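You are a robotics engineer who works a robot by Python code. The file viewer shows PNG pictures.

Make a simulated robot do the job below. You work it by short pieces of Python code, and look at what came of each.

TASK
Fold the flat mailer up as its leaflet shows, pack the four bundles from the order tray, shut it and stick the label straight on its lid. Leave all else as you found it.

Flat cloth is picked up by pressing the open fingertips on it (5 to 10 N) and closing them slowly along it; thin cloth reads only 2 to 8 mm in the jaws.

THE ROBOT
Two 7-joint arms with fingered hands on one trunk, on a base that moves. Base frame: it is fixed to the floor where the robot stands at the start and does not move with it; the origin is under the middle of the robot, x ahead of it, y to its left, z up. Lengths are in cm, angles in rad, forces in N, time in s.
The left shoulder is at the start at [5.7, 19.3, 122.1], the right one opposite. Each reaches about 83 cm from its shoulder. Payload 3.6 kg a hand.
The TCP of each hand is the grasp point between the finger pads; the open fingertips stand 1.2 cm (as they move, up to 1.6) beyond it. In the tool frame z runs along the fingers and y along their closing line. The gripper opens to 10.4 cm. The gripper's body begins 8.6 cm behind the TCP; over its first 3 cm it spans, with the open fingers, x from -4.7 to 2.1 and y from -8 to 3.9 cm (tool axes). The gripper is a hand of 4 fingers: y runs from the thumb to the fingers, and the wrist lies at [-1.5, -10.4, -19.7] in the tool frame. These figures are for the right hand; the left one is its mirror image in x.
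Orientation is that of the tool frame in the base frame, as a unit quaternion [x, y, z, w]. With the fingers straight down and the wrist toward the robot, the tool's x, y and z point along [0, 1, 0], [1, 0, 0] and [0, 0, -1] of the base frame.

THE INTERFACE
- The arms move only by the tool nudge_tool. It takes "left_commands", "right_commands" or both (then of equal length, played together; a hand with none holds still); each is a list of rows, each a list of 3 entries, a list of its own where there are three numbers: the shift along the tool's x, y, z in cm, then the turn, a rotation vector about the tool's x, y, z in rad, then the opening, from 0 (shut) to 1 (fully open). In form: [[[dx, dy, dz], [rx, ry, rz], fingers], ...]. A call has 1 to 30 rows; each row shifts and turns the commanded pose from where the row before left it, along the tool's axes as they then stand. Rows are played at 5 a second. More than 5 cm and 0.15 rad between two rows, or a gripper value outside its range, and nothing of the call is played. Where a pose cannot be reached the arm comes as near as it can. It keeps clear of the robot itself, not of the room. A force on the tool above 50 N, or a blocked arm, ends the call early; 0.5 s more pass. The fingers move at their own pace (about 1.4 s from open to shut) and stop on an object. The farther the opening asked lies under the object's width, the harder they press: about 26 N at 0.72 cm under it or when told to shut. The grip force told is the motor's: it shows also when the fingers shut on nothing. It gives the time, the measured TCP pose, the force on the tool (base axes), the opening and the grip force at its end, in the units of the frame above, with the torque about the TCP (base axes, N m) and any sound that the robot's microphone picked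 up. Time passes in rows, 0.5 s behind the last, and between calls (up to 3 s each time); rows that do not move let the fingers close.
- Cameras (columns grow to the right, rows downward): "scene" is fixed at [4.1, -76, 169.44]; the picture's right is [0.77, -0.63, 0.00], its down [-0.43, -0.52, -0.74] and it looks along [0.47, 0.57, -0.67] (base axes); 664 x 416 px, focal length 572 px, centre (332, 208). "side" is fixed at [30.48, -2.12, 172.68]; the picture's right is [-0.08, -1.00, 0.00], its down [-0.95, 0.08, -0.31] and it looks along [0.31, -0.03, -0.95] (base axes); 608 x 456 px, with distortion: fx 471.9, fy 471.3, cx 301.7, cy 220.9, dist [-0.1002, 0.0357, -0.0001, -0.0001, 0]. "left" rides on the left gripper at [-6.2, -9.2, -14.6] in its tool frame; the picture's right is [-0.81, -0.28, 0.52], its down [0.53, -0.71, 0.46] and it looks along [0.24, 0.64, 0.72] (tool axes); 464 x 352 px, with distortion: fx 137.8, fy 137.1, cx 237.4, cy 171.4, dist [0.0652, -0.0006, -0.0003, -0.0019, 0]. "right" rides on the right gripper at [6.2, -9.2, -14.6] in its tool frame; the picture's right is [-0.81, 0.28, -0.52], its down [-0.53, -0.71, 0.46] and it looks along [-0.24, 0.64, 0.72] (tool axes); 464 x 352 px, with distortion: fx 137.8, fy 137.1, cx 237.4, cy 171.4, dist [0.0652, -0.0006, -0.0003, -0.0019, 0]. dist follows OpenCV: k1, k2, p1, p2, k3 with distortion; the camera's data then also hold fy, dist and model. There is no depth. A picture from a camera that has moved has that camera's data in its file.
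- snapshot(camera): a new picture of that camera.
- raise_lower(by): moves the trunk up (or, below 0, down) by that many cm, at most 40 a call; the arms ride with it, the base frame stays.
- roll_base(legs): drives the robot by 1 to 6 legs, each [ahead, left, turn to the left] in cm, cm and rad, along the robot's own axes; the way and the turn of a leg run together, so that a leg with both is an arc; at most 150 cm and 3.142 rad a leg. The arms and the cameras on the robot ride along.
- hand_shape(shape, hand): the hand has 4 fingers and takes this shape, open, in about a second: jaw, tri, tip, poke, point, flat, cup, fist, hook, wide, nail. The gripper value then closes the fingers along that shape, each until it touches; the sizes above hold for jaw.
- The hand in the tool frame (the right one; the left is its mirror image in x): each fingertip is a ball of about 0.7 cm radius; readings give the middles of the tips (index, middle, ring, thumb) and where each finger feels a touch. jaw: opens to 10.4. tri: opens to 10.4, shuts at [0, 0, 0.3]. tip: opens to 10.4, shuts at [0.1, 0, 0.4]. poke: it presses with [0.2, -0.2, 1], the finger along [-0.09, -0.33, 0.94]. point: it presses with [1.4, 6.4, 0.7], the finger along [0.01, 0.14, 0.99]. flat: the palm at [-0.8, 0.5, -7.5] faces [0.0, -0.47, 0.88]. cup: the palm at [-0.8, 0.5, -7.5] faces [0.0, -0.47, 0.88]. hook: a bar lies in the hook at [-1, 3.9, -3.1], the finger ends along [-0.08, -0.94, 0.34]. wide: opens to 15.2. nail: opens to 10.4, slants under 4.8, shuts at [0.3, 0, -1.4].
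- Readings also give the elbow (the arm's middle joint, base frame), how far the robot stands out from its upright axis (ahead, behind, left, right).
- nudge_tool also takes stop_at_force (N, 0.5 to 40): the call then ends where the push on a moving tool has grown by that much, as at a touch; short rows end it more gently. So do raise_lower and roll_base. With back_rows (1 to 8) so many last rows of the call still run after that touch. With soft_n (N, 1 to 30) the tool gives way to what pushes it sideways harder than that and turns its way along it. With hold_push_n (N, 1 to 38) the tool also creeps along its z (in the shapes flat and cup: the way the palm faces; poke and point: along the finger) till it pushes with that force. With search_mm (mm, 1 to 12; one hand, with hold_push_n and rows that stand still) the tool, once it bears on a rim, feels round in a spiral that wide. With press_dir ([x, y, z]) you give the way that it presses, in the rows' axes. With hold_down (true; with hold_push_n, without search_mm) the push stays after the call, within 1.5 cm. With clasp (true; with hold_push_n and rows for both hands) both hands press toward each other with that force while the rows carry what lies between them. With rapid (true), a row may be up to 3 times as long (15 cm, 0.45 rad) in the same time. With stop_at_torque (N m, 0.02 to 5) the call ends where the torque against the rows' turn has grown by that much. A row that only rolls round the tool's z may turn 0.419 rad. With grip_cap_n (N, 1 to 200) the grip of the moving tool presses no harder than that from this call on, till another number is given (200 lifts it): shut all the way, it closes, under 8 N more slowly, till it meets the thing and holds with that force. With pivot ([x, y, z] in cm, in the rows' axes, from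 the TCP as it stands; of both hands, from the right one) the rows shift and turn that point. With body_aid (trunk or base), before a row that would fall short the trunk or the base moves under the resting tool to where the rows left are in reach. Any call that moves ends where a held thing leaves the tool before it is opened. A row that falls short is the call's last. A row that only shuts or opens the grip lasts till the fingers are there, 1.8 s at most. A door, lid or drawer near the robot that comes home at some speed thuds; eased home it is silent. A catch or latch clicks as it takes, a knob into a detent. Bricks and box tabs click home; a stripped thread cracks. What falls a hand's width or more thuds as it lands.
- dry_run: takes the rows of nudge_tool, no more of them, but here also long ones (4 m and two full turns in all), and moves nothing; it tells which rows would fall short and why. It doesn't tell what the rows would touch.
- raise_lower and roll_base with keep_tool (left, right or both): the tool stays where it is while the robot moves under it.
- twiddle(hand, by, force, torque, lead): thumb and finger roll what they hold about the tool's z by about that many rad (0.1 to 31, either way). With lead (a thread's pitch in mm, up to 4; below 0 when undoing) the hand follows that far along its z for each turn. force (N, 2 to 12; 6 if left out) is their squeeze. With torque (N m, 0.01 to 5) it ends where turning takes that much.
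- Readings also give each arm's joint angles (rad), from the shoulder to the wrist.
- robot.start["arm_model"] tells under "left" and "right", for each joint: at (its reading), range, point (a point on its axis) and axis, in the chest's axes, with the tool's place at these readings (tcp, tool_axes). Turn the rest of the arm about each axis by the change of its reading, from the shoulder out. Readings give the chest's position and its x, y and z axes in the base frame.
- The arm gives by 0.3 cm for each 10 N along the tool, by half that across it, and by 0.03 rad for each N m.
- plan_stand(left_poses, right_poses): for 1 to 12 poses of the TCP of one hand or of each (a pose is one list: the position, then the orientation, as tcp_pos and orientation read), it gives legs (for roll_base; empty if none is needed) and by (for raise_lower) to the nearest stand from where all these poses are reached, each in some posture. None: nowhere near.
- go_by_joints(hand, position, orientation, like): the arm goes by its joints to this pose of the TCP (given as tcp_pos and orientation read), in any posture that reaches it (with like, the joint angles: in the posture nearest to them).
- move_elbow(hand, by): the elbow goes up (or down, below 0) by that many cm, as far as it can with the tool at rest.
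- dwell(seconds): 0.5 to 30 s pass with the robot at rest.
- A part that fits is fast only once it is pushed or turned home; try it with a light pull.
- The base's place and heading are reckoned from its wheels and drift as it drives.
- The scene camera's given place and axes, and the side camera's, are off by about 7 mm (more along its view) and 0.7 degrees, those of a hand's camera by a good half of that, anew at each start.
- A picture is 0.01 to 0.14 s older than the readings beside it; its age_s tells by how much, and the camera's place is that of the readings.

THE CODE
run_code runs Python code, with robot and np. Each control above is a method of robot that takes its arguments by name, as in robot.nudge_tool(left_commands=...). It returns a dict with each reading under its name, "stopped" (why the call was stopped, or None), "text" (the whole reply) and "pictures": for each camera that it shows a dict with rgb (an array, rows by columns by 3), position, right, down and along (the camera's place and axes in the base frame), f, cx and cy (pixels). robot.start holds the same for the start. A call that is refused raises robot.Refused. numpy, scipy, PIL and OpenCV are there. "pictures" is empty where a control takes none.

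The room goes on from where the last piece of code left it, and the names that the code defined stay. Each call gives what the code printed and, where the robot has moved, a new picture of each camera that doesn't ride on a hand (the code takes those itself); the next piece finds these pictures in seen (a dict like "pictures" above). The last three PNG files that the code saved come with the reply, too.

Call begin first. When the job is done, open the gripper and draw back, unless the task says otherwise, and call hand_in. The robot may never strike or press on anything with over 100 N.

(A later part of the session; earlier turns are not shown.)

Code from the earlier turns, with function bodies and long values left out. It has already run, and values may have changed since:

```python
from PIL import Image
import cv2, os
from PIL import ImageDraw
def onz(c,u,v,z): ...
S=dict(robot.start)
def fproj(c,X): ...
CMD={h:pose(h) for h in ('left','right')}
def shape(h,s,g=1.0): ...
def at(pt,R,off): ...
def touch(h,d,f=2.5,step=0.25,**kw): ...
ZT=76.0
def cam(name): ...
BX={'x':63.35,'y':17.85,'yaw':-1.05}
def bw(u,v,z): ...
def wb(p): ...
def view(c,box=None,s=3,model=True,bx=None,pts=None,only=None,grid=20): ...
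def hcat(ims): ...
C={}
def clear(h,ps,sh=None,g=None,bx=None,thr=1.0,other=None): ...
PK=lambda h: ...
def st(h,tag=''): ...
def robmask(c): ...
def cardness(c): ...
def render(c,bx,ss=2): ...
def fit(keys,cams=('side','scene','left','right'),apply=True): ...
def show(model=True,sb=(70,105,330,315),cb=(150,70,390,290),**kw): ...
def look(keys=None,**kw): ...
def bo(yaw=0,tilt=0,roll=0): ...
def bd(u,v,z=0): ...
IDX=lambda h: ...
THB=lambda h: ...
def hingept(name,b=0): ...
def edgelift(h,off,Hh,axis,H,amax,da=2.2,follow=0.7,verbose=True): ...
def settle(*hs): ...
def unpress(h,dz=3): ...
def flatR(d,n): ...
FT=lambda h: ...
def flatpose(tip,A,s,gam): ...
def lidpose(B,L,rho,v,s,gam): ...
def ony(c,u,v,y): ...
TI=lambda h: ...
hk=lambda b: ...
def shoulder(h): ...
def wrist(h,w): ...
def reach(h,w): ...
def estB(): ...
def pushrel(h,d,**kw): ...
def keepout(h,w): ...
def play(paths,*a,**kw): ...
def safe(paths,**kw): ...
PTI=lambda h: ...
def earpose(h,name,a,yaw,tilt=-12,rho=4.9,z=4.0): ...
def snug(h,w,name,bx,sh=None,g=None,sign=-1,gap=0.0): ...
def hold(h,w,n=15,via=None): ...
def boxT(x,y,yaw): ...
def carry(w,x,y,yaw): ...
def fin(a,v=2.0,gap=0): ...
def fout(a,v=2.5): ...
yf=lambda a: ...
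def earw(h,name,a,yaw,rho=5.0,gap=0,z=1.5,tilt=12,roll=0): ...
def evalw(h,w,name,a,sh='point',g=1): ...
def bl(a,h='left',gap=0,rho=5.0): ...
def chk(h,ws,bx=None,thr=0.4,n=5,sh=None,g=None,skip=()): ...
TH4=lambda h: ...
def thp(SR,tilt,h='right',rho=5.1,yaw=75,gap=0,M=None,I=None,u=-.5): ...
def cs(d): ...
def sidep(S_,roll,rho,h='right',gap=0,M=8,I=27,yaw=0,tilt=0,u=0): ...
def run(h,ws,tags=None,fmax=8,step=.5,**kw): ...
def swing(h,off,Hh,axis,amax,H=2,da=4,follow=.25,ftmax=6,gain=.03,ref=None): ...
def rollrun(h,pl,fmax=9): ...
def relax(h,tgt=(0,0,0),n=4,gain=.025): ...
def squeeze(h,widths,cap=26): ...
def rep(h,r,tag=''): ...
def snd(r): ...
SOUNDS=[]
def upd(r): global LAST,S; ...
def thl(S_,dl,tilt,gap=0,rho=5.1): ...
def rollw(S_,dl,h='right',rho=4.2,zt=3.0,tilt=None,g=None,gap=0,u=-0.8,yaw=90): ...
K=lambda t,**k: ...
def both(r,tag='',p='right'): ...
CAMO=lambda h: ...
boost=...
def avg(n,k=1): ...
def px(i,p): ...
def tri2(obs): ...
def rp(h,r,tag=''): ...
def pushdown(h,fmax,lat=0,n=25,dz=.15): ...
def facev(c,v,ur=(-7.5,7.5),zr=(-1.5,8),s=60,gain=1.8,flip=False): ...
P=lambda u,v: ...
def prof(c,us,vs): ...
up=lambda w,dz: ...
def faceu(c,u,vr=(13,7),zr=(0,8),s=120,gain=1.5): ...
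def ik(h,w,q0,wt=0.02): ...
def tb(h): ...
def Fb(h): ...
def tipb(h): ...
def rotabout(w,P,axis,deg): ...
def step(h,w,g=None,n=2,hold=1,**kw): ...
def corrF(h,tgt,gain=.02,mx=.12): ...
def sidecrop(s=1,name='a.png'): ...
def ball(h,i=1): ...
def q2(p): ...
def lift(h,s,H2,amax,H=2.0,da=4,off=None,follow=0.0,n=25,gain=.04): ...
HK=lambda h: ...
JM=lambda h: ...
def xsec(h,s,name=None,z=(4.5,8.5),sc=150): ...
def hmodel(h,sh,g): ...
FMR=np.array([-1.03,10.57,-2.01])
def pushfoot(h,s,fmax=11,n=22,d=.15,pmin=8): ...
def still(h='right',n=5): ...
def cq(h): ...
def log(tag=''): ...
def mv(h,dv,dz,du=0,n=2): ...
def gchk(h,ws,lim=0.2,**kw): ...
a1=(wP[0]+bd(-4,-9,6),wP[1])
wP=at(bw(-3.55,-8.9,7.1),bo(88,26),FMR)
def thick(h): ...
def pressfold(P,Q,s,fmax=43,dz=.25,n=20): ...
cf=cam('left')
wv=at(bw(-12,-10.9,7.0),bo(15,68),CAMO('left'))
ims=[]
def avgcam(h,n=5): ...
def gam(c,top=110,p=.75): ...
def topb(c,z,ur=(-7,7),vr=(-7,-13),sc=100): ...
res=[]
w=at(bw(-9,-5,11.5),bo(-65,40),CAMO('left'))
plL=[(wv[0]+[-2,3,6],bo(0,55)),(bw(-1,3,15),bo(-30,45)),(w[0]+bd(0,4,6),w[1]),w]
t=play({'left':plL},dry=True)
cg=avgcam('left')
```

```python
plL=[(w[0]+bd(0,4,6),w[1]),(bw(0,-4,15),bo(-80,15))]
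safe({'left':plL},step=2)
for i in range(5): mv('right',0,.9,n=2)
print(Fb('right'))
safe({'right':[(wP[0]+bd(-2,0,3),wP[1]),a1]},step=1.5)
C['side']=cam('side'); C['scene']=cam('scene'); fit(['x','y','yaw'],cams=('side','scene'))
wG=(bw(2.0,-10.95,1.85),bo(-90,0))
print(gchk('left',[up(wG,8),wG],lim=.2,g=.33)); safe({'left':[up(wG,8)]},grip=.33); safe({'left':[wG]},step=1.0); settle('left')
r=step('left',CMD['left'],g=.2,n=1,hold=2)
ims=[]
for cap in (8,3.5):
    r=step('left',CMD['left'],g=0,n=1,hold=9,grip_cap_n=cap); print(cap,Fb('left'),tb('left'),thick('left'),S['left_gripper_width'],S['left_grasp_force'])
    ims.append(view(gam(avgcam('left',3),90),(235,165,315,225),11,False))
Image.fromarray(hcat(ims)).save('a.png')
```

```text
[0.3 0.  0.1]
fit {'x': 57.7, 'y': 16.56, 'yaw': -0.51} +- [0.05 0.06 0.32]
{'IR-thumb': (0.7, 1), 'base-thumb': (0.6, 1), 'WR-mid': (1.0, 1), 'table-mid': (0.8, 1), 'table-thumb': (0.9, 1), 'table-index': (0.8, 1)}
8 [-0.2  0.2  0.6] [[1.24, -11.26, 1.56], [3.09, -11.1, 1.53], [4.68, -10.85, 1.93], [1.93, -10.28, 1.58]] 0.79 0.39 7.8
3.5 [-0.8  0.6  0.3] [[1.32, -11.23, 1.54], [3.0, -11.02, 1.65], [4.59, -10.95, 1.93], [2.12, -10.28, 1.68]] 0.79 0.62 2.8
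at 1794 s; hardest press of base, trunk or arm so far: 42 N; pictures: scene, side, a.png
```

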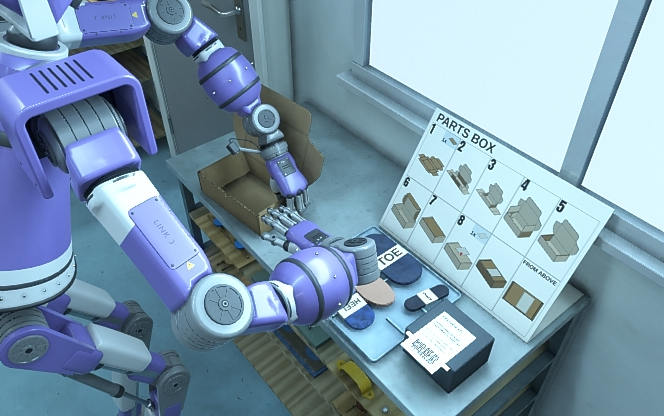

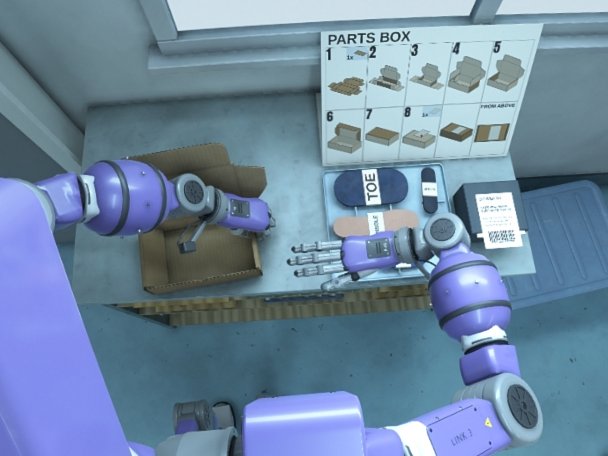

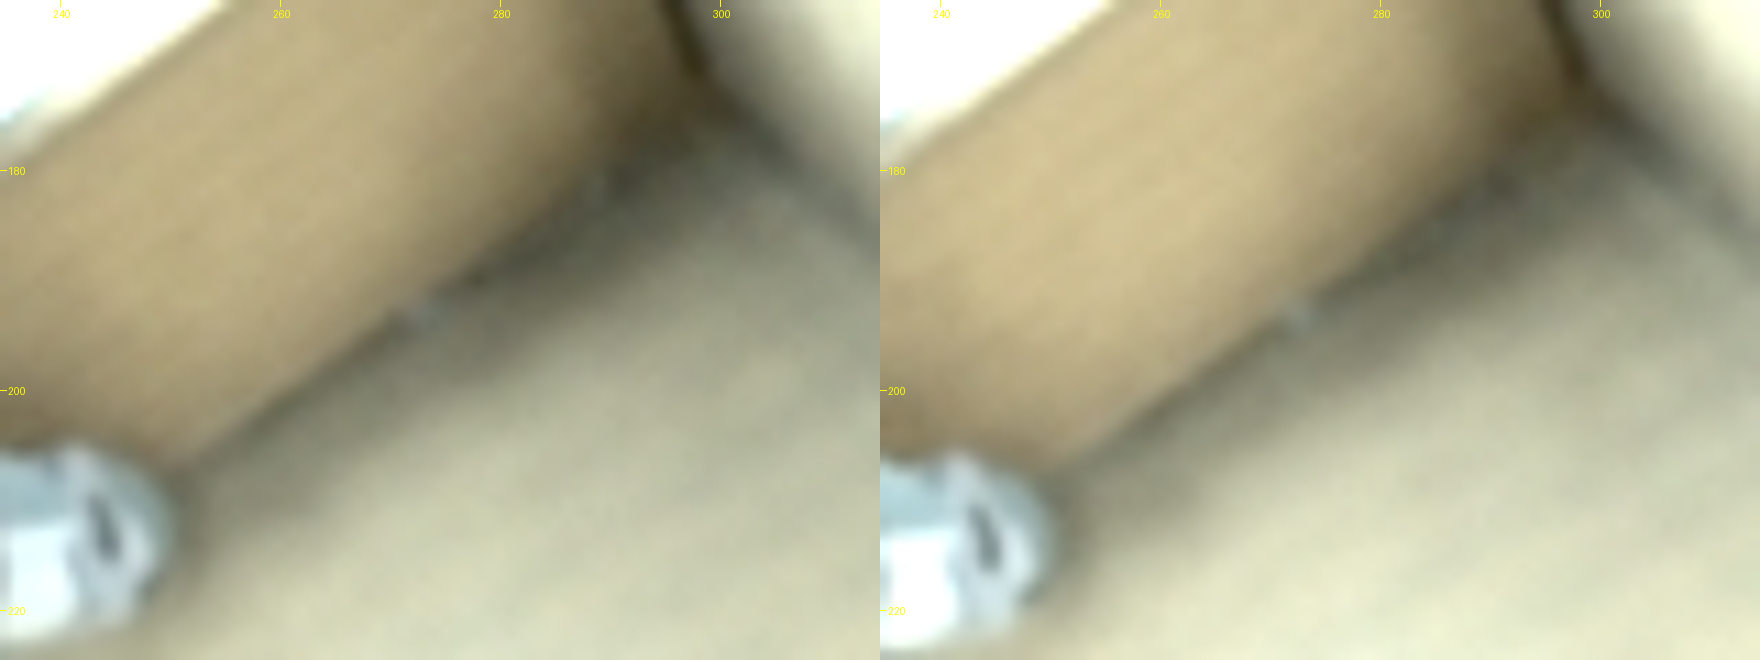

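```python
BX['yaw']+=4; C['side']=cam('side'); C['scene']=cam('scene'); fit(['x','y','yaw'],cams=('side','scene')); print(tb('left'))
wP=at(bw(-3.5,-8.9,7.1),bo(86,26),FMR)
pl2=[(wP[0]+bd(-2,0,3),wP[1]),up(wP,1.8)]; print(gchk('right',pl2,lim=.15)); safe({'right':pl2},step=1.5); settle('right')
r=touch('right',[0,0,-2.2],f=2,step=.2); still(); print('P',Fb('right'),tb('right'),'L',Fb('left'),tb('left'))
pressfold('right','left',-1,fmax=42)
Image.fromarray(view(gam(avgcam('left',3),90),(235,165,315,225),11,False)).save('a.png')
```

```text
fit {'x': 56.59, 'y': 16.6, 'yaw': 5.41} +- [0.05 0.08 0.39]
[[1.26, -11.45, 1.54], [2.95, -11.42, 1.65], [4.54, -11.51, 1.93], [2.15, -10.59, 1.68]]
{'HH mid/index': (0.4, 1), 'MR-index': (1.0, 1), 'IR-index': (1.0, 1)}
P [-0.5  1.2  2.3] [[-5.94, -10.91, 6.88], None, [-1.44, -10.85, 6.83], None] L [ 0.8  0.1 -0.3] [[1.2, -11.59, 1.53], [2.86, -11.52, 1.62], [4.6, -11.48, 1.86], [1.97, -10.55, 1.6]]
0 P [ 0.3 -0.1  5.4] 2 [ -3.67 -10.84   6.72] Q [0.1 0.6 0.4] 1.08 0.72 3.8
1 P [-0.2  1.1  6.5] 3 [ -3.69 -10.87   6.75] Q [ 0.1 -0.7  0.2] 0.96 0.67 4.1
2 P [-0.8  1.7  9.8] 2 [ -3.67 -10.87   6.86] Q [-0.3 -0.6  0.3] 1.01 0.67 3.3
3 P [ 0.2  1.  12.5] 2 [ -3.65 -10.9    6.85] Q [ 0.7 -0.6  0.3] 1.04 0.67 3.3
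4 P [ 0.4  0.9 15.5] 2 [ -3.64 -10.9    6.88] Q [ 1.3 -0.8 -0.3] 0.83 0.44 3.5
5 P [-0.5 -1.7 19.2] 2 [ -3.72 -10.88   6.76] Q [ 0.2 -0.4  0.1] 0.94 0.77 3.7
6 P [-1.6  1.9 21.7] 2 [ -3.72 -10.85   6.9 ] Q [-0.5 -1.4  0.1] 0.93 0.78 3.7
7 P [-0.7  2.5 26.5] 3 [ -3.76 -10.87   6.88] Q [ 0.7 -2.4 -0.8] 0.99 0.78 3.4
8 P [-1.5 -2.7 27.4] 2 [ -3.73 -10.9    6.92] Q [ 1.3 -0.4 -0.3] 1.0 0.7 3.5
9 P [-1.4  1.5 32. ] 3 [ -3.72 -10.82   6.79] Q [ 0.6 -1.8  0.7] 1.02 0.69 3.2
10 P [-0.5  0.3 34.9] 3 [ -3.7  -10.88   6.88] Q [ 1.8 -0.6 -1.3] 0.98 0.69 3.4
11 P [-0.5 -1.2 39.3] 3 [ -3.65 -10.91   6.81] Q [ 1.1 -1.  -0.3] 1.03 0.69 3.2
12 P [-0.2 -0.1 41.8] 3 [ -3.6  -10.93   6.72] Q [ 2.4 -2.7 -1. ] 0.85 0.69 3.4
13 P [ 0.4  1.  45.3] 3 [ -3.77 -10.9    6.96] Q [ 1.4 -1.9  0.4] 0.91 0.69 3.4
at 1821 s; hardest press of base, trunk or arm so far: 42 N; pictures: scene, side, a.png
```

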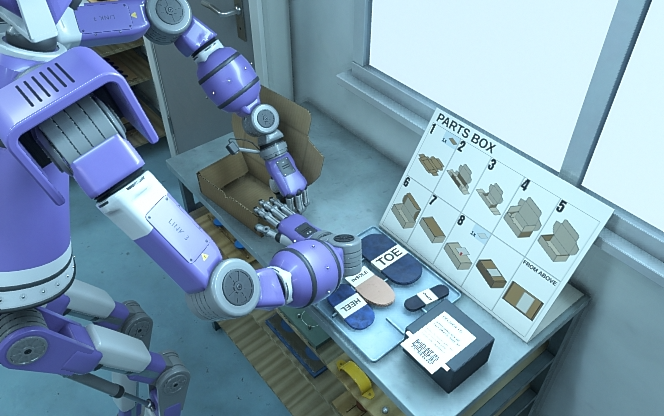

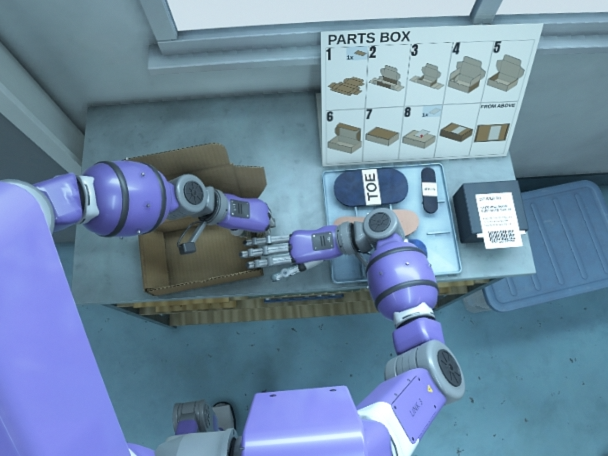

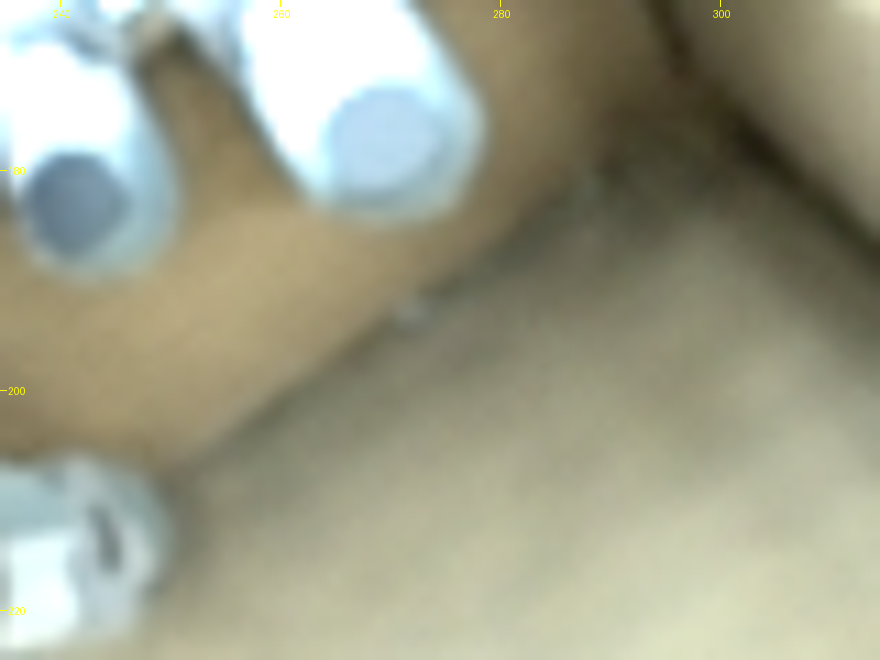

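```python
for i in range(4): mv('right',0,.85,n=2)
print(Fb('right'))
r=step('left',CMD['left'],g=0,n=1,hold=6,grip_cap_n=11); print(Fb('left'),thick('left'),S['left_gripper_width'],S['left_grasp_force'])
c0=avgcam('left',3)
pressfold('right','left',-1,fmax=42,dz=.35)
c1=avgcam('left',3)
Image.fromarray(hcat([view(gam(x,90),(235,165,315,225),11,False) for x in (c0,c1)])).save('a.png')
```

```text
[ 1.5 -0.9  4.9]
[-0.3  0.6  0.6] 0.99 0.43 11.2
0 P [ 0.5 -0.1  2.1] 2 [ -3.86 -10.8    6.86] Q [0.6 0.2 1.1] 0.98 0.44 10.7
1 P [ 0.   0.4 10. ] 3 [ -4.01 -10.82   6.67] Q [ 1.  -0.6  0.2] 0.95 0.43 10.9
2 P [-2.2  1.8 17.4] 3 [ -3.97 -10.75   6.85] Q [ 2.  -1.5  0.5] 0.97 0.43 10.9
3 P [-1.7 -1.2 16.2] 3 [ -3.79 -10.99   6.94] Q [ 1.3 -0.1  0.1] 1.01 0.43 11.4
4 P [-1.   1.4 25.2] 3 [ -3.92 -10.83   6.7 ] Q [ 2.3 -1.6 -0.2] 0.93 0.43 10.7
5 P [ 0.1 -0.6 23.6] 3 [ -3.9  -10.84   6.77] Q [ 1.4 -0.6 -0.2] 0.97 0.43 11.6
6 P [ 0.4 -0.3 34.5] 3 [ -4.02 -10.87   6.77] Q [ 3.5 -0.8 -0.6] 1.0 0.4 10.4
7 P [-1.9  1.  37.2] 3 [ -3.9  -10.84   6.75] Q [ 2.8 -1.   0.4] 0.87 0.4 10.7
8 P [-1.6  0.2 41.2] 3 [ -3.9  -11.07   6.88] Q [ 2.2 -2.1  1. ] 0.93 0.4 11.4
9 P [-1.   2.4 48.3] 3 [ -3.92 -11.04   6.78] Q [ 2.7 -1.9 -0.7] 0.94 0.4 11.1
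at 1844 s; hardest press of base, trunk or arm so far: 42 N; pictures: scene, side, a.png
```

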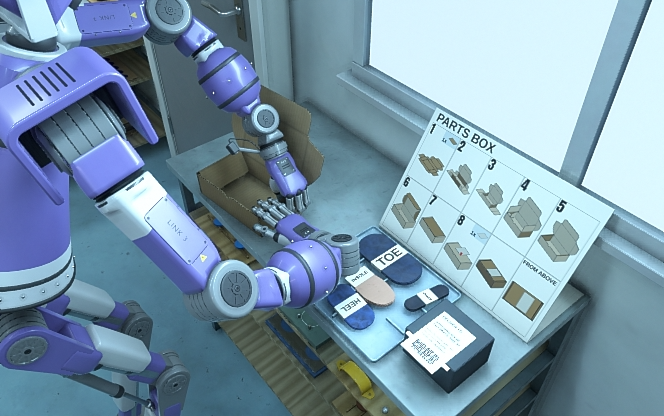

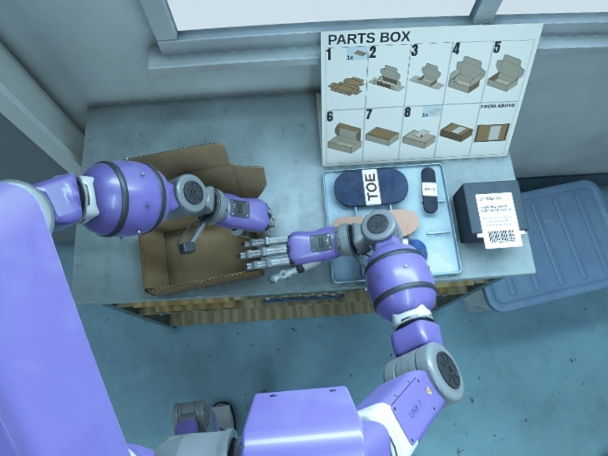

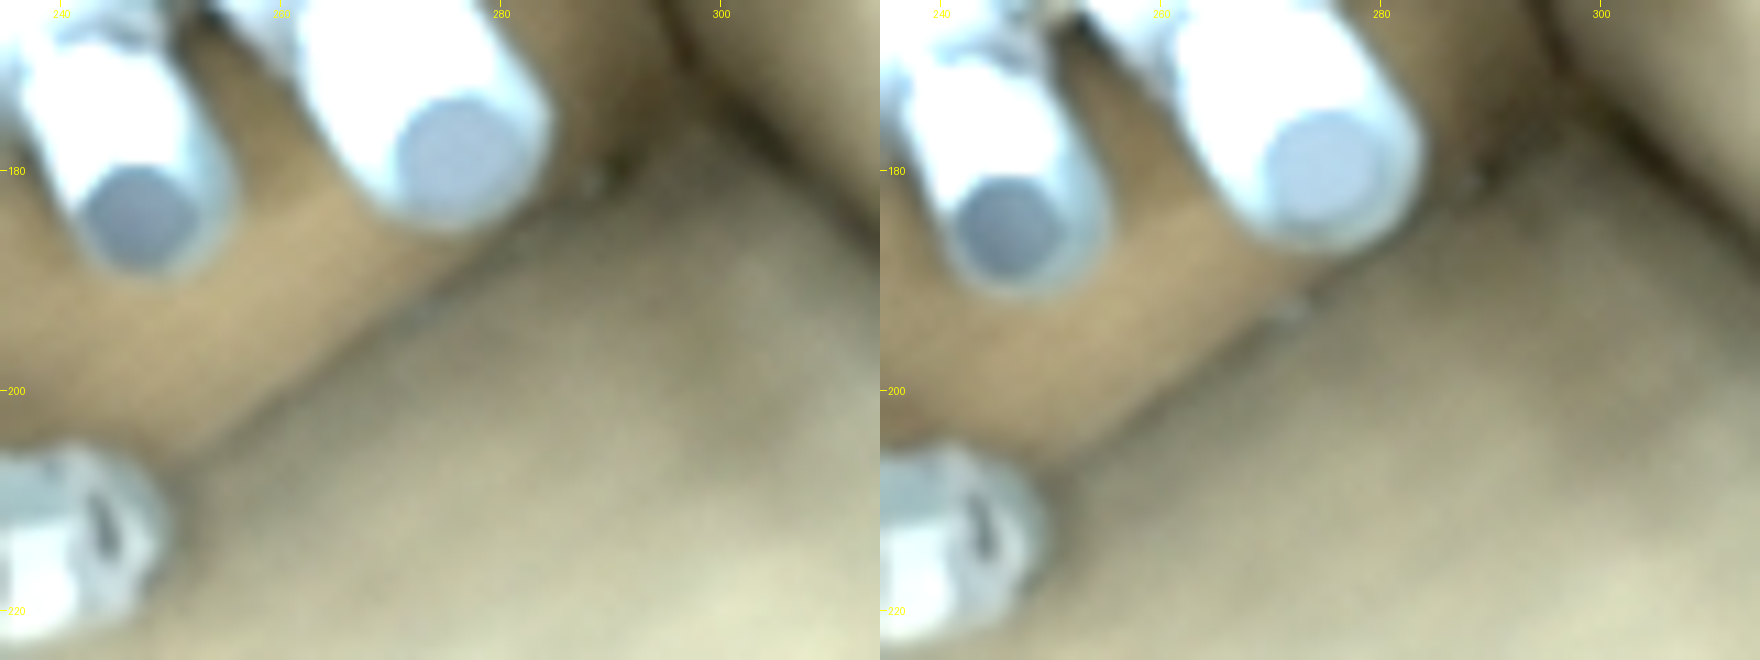

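```python
mv('right',0,.9,n=2); print(Fb('right'))
ca=avgcam('left',3)
r=step('left',CMD['left'],g=.22,n=1,hold=2); cb=avgcam('left',2); t0=S['time_s']
upd(robot.dwell(seconds=15)); cc=avgcam('left',3)
r=step('left',CMD['left'],g=0,n=1,hold=10,grip_cap_n=3.5); print(Fb('left'),tb('left'),thick('left'),S['left_gripper_width'],S['left_grasp_force'],'P',Fb('right'))
cd=avgcam('left',3)
Image.fromarray(hcat([view(gam(x,90),(250,170,305,215),8.5,False,grid=5) for x in (ca,cb,cc,cd)])).save('a.png')
```

```text
[-0.3 -0.5 37.5]
[ 1.  -2.5  0.9] [[0.97, -11.63, 1.25], [2.91, -11.59, 1.53], [4.41, -11.58, 1.64], [1.98, -10.53, 1.57]] 1.07 0.37 3.2 P [-0.6  0.1 35.5]
at 1867 s; hardest press of base, trunk or arm so far: 42 N; pictures: scene, side, a.png
```

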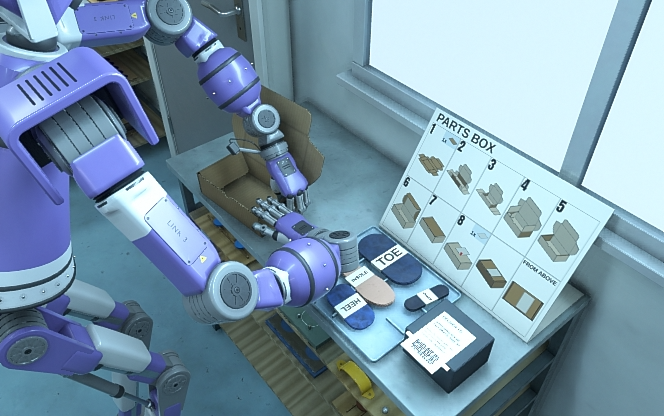

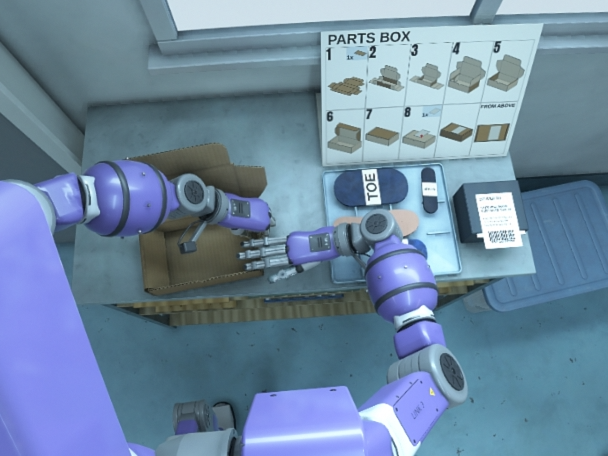

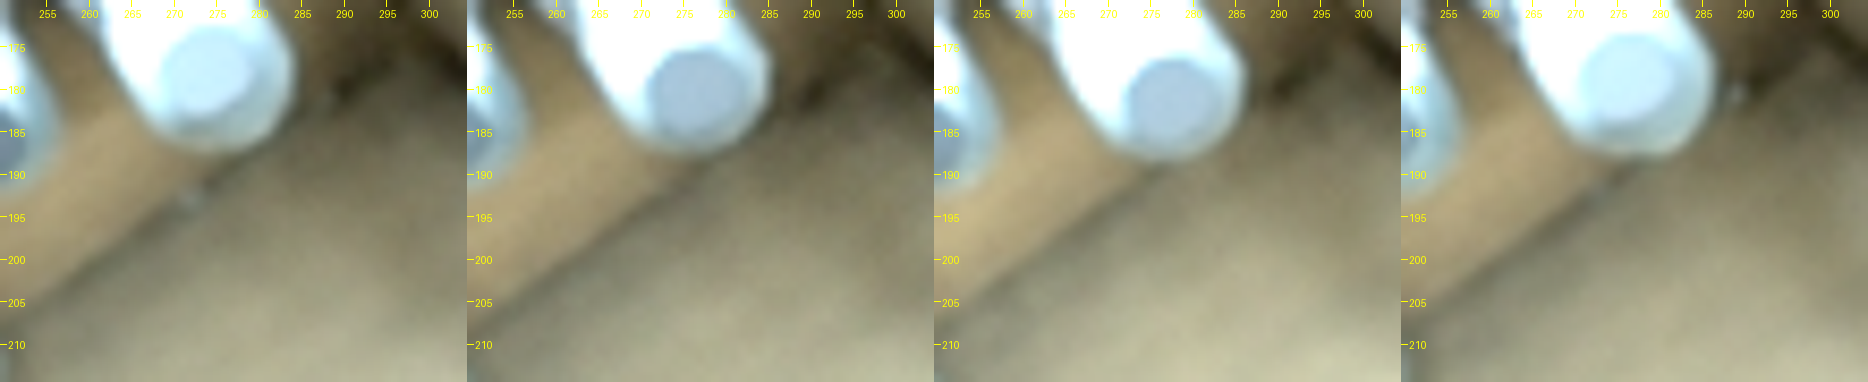

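```python
for i in range(3): mv('right',0,.8,n=2)
print('P',Fb('right'))
s0=cam('side'); r=step('left',CMD['left'],g=.25,n=1,hold=2)
w0=CMD['left']; cp=bw(2.2,-11,1.6)
for a in (8,12,16):
    w=rotabout(w0,cp,bd(0,1),a); w=(w[0]+[0,0,.15],w[1]); print(a,{str(k):v for k,v in clear('left',w,'jaw',.1,thr=.5,other=True).items()})
w=rotabout(w0,cp,bd(0,1),13); w=(w[0]+[0,0,.15],w[1])
r=play({'left':[w]},step=.3,rstep=.03,quiet=True); print(Fb('left'),'P',Fb('right'))
r=step('left',CMD['left'],g=0,n=1,hold=9,grip_cap_n=5); print(Fb('left'),thick('left'),S['left_gripper_width'])
C['side']=cam('side'); C['scene']=cam('scene')
Image.fromarray(hcat([view(s0,(90,120,300,300),4),view(C['side'],(90,120,300,300),4)])).save('a.png')
```

```text
P [1.9 0.4 1.8]
8 {'Lid-palm': -0.6, 'Lid-wrist': -0.9, 'T-wrist': -1.2, 'BR-thumb': -0.1, 'WR-palm': -0.1, 'WR-mid': 0.3, 'SR-mid': 0.4, 'SR-thumb': 0.5, 'SR-index': 0.2, 'IR-thumb': -0.8, 'HH index/mid': 1.9}
12 {'Lid-palm': -1.4, 'Lid-wrist': -2.2, 'T-wrist': -2.6, 'BR-thumb': -0.1, 'WR-palm': -0.9, 'WR-mid': -0.2, 'SR-mid': 0.4, 'SR-thumb': 0.5, 'SR-index': 0.2, 'IR-thumb': -0.8, 'HH index/mid': 2.3}
16 {'Lid-palm': -2.2, 'Lid-wrist': -3.3, 'T-wrist': -4.0, 'BR-thumb': -0.1, 'WR-palm': -1.6, 'WR-mid': -0.4, 'SR-mid': 0.4, 'SR-thumb': 0.5, 'SR-index': 0.2, 'IR-thumb': -0.8, 'HH index/mid': 2.7}
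[0.3 0.3 1.3] P [0.1 0.2 4.8]
[ 0.5 -1.7  1. ] 0.94 0.44
at 1880 s; hardest press of base, trunk or arm so far: 42 N; pictures: scene, side, a.png
```

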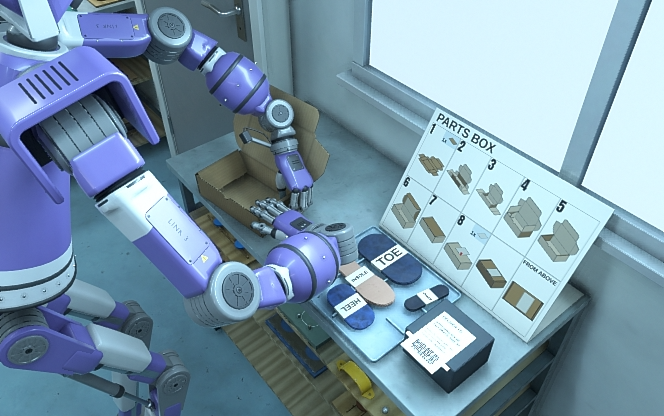

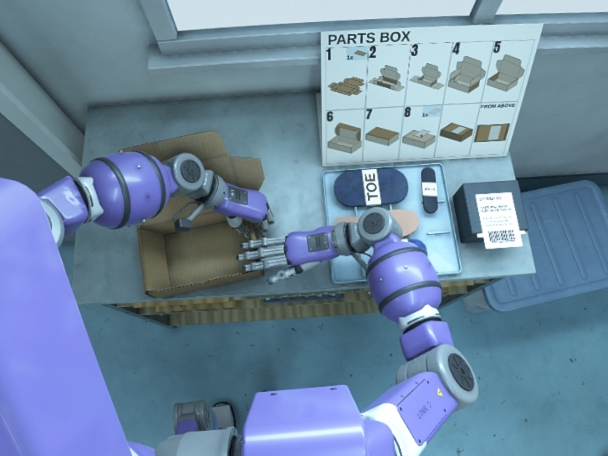

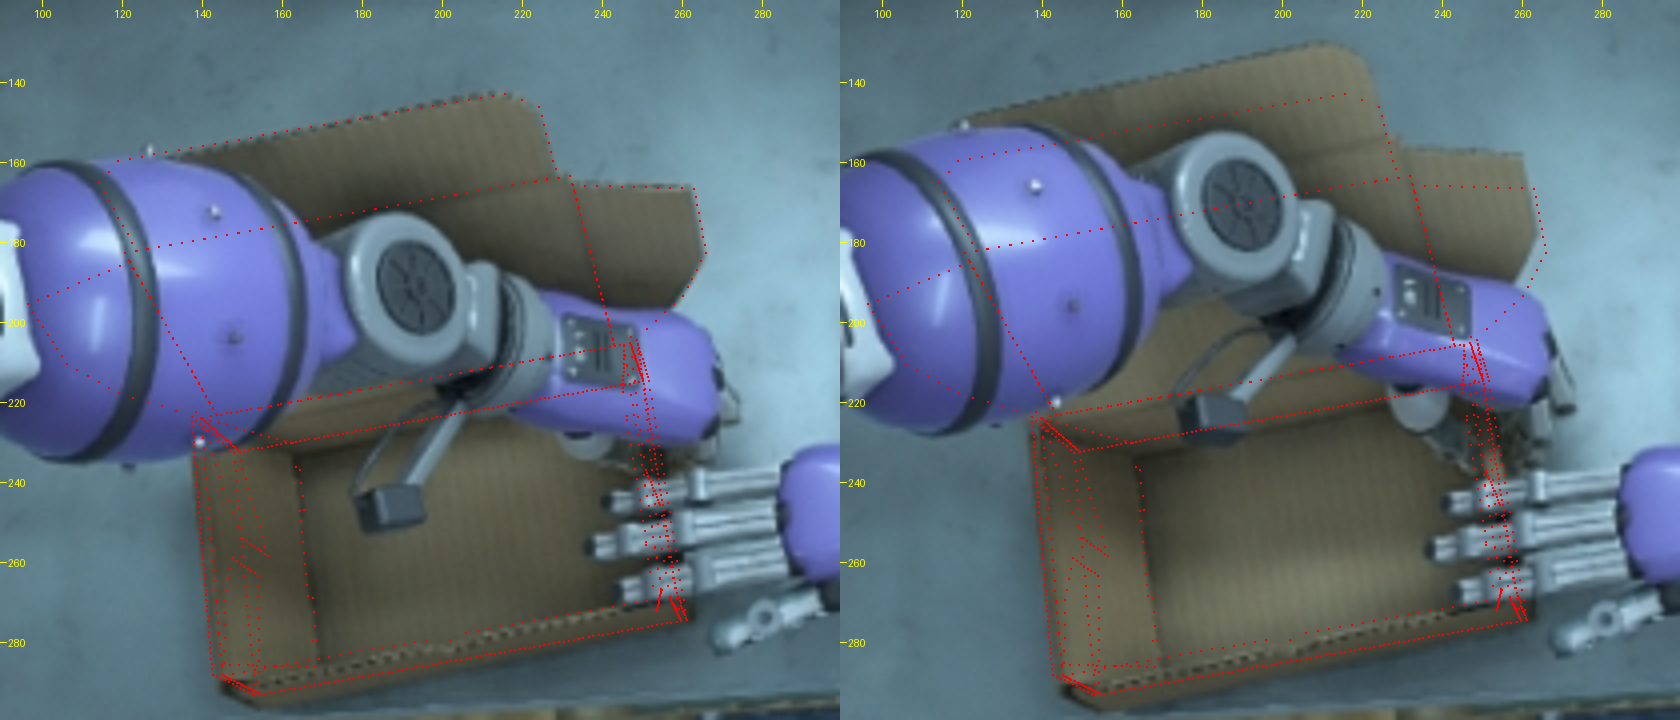

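```python
ca=avgcam('left',3)
pressfold('right','left',-1,fmax=38,dz=.3)
cb=avgcam('left',3)
Image.fromarray(hcat([view(gam(x,110),(225,135,325,235),9,False,grid=10) for x in (ca,cb)])).save('a.png')
```

```text
0 P [-0.9  0.2  5.8] 2 [ -4.12 -10.96   6.68] Q [ 0.4 -1.1  0.8] 0.91 0.44 5.2
1 P [-0.1 -0.2  9. ] 2 [ -4.24 -10.86   6.67] Q [ 1.6 -1.4 -0.4] 0.94 0.44 4.5
  ** SOUND heard: click, click
2 P [-0.5  0.3  8. ] 3 [ -4.11 -10.85   6.69] Q [ 0.7 -1.7  0.2] 0.87 0.42 4.4
at 1884 s; hardest press of base, trunk or arm so far: 42 N; pictures: scene, side, a.png
```

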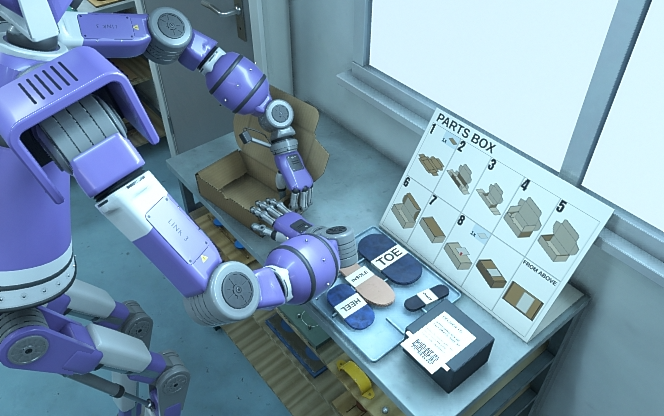

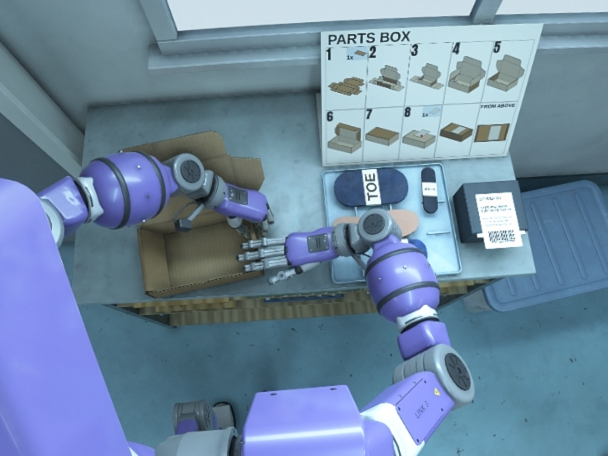

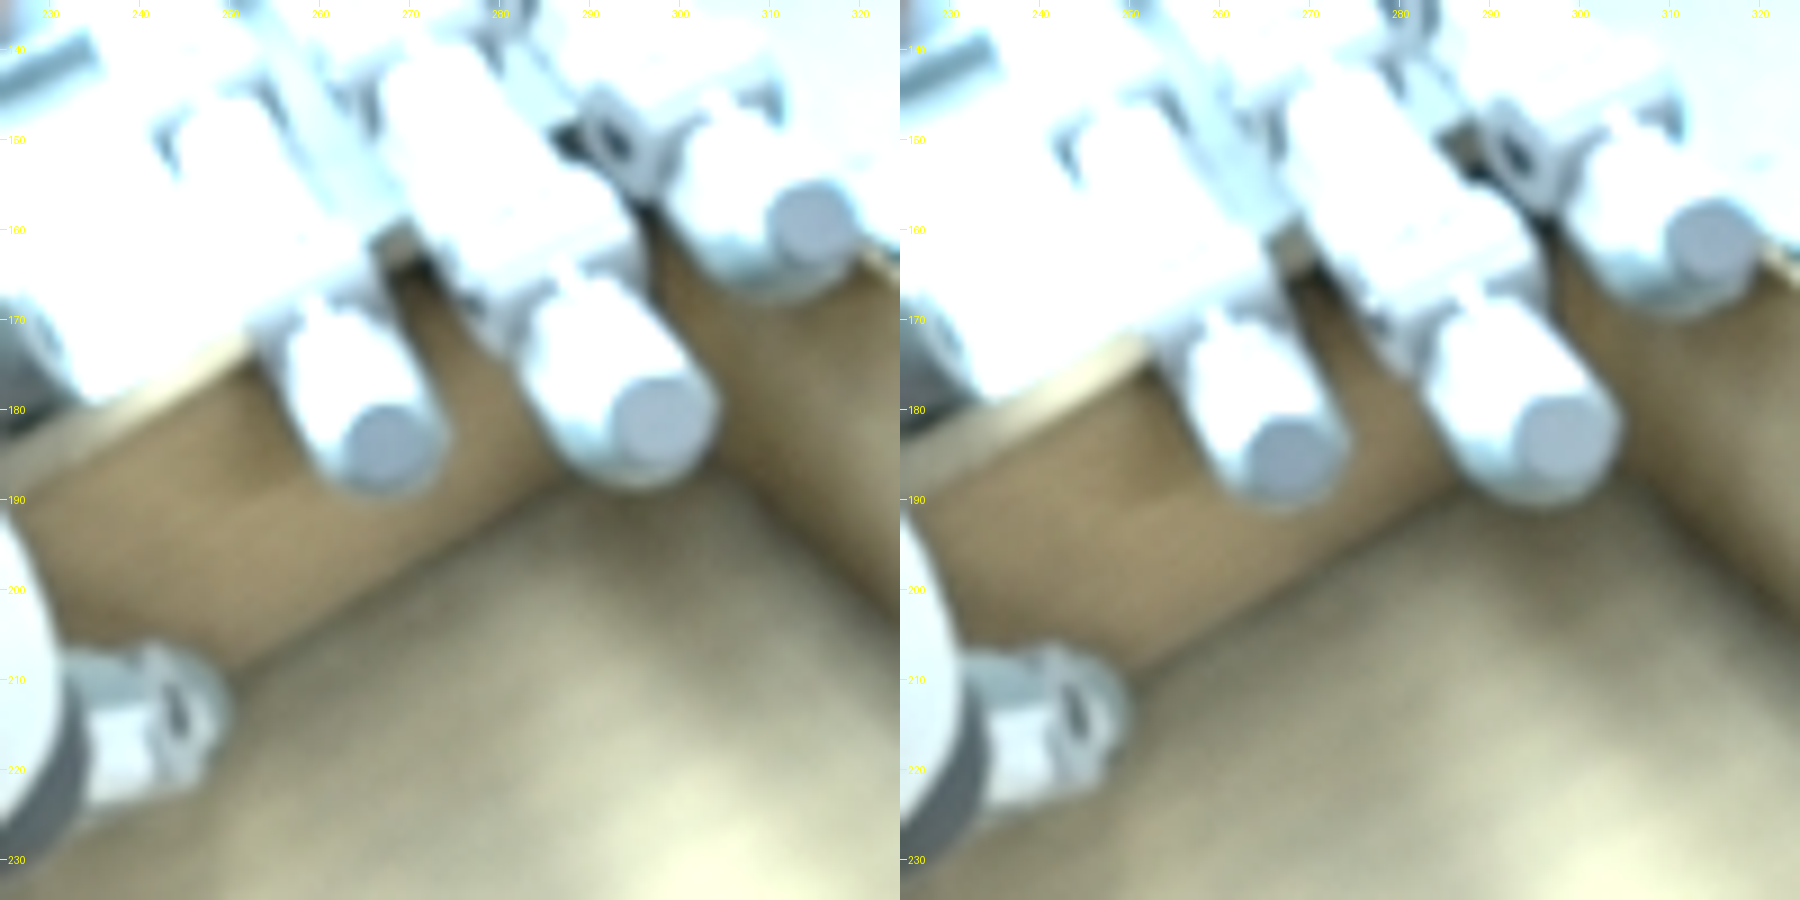

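```python
CLICKS=list(SOUNDS); SOUNDS.clear()
pressfold('right','left',-1,fmax=26,dz=.3); print(tb('right'))
for i in range(2): upd(robot.dwell(seconds=30)); print(Fb('right'),tb('right'))
# roll the left hand back, open it, look
r=step('left',CMD['left'],g=.25,n=1,hold=2)
r=play({'left':[w0]},step=.4,rstep=.04,quiet=True); print(Fb('left'),'P',Fb('right'))
p0=(CMD['left'][0]+bd(.3,0,0),CMD['left'][1]); safe({'left':[p0,up(p0,8.5)]},step=1.0)
C['side']=cam('side'); C['scene']=cam('scene'); fit(['x','y','yaw','Lid'],cams=('side','scene'))
wv=at(bw(-12,-10.9,7.0),bo(15,68),CAMO('left'))
plL=[(bw(-1,0,15),bo(-70,20)),(bw(-3,8,17),bo(-45,35)),(wv[0]+[-2,4,5],bo(-5,60)),wv]
print(gchk('left',plL,lim=.3,g=.2)); safe({'left':plL},grip=.15); settle('left')
ims=[xsec('left',-1,sc=150,z=(5,8))]
for i in range(4): mv('right',0,.8,n=2)
safe({'right':[(CMD['right'][0]+bd(0,-1,2),CMD['right'][1]),(CMD['right'][0]+bd(-2,-9,7),CMD['right'][1])]},step=1.5)
ims.append(xsec('left',-1,sc=150,z=(5,8))); upd(robot.dwell(seconds=30)); ims.append(xsec('left',-1,sc=150,z=(5,8)))
Image.fromarray(hcat(ims)).save('a.png')
```

```text
0 P [-1.3  2.6 16.2] 3 [ -4.15 -10.96   6.69] Q [ 0.8 -1.5 -0.4] 0.92 0.42 5.3
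1 P [-1.5  2.  23.3] 3 [ -4.13 -10.95   6.66] Q [ 1.8 -2.3 -0.2] 0.92 0.42 4.6
2 P [ 0.6  1.  25.4] 3 [ -4.23 -10.77   6.6 ] Q [ 0.5 -2.6  0. ] 0.92 0.42 5.1
3 P [-1.1 -0.3 26.3] 3 [ -4.12 -10.88   6.54] Q [ 1.9 -1.6 -0.7] 0.91 0.42 5.0
[[-6.34, -11.0, 6.57], [-4.1, -10.88, 6.53], [-1.93, -10.76, 6.53], None]
[-1.   2.9 27.4] [[-6.33, -11.0, 6.49], [-4.06, -10.9, 6.54], [-1.89, -10.98, 6.42], None]
[ 0.3  3.5 27.5] [[-6.44, -11.19, 6.57], None, [-2.01, -10.99, 6.49], None]
[-0.1 -0.3  0.3] P [ 1.2  2.8 27.9]
fit {'x': 55.89, 'y': 16.47, 'yaw': 8.35, 'Lid': -29.72} +- [0.06 0.07 0.39 0.64]
{'HH cam/thumb': (0.8, 3)}
at 2000 s; hardest press of base, trunk or arm so far: 42 N; pictures: scene, side, a.png
```

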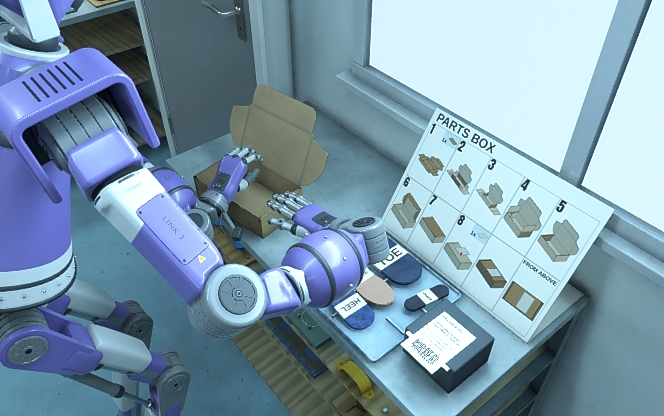

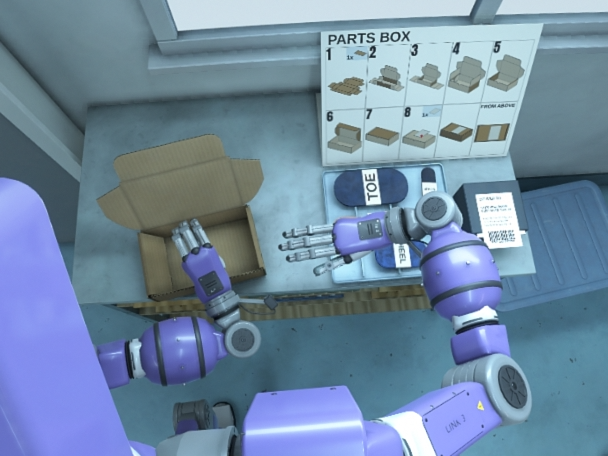

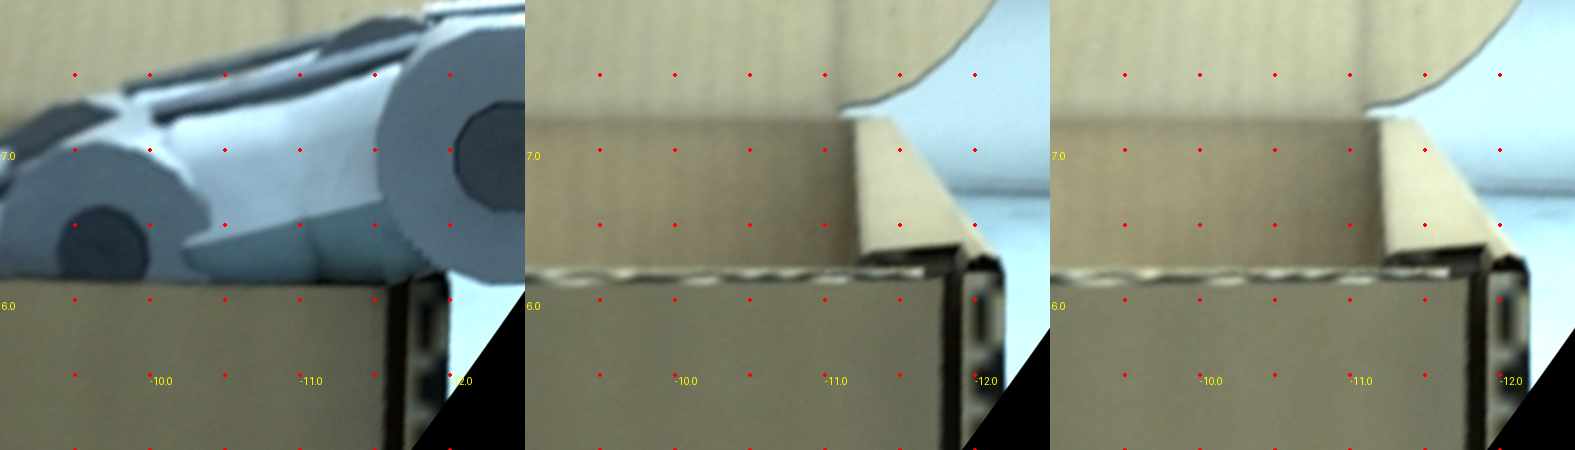

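```python
BX.update(MR=92,IR=88,SR=89.5)
plL=[(wv[0]+[-2,4,6],bo(-5,60)),(bw(-3,12,18),bo(-45,35)),(bw(-6,27,14),bo(-85,22))]
print(gchk('left',plL,lim=.5)); safe({'left':plL})
shape('right','jaw'); r=step('right',CMD['right'],g=.52,n=1,hold=3,grip_cap_n=14)
look(); fit(['x','y','yaw','Lid'],cams=('side','scene'))
wG0=(bw(1.6,9.65,2.6),bo(90,0))
plR=[(bw(-1,-14,17),bo(90,15)),(bw(0,5,15),bo(90,5)),up(wG0,8),wG0]
print(gchk('right',plR,lim=.1,g=.52)); print(play({'right':plR},dry=True)[:150])
```

```text
{}
fit {'x': 55.79, 'y': 16.25, 'yaw': 9.46, 'Lid': -28.24} +- [0.05 0.05 0.24 0.39]
{'SL-mid': (0.8, 3), 'SL-index': (0.8, 3), 'ML-mid': (0.8, 3), 'ML-index': (0.8, 3), 'IL-thumb': (0.8, 3)}
every row is in reach
right fingertips at the last pose, as now bent (base frame): [[54.6, 29.3, 78.0], [56.2, 29.6, 78.0], [57.9, 30.0, 78.4], [56.3,
at 2008 s; hardest press of base, trunk or arm so far: 42 N; pictures: scene, side, a.png, b.png
```

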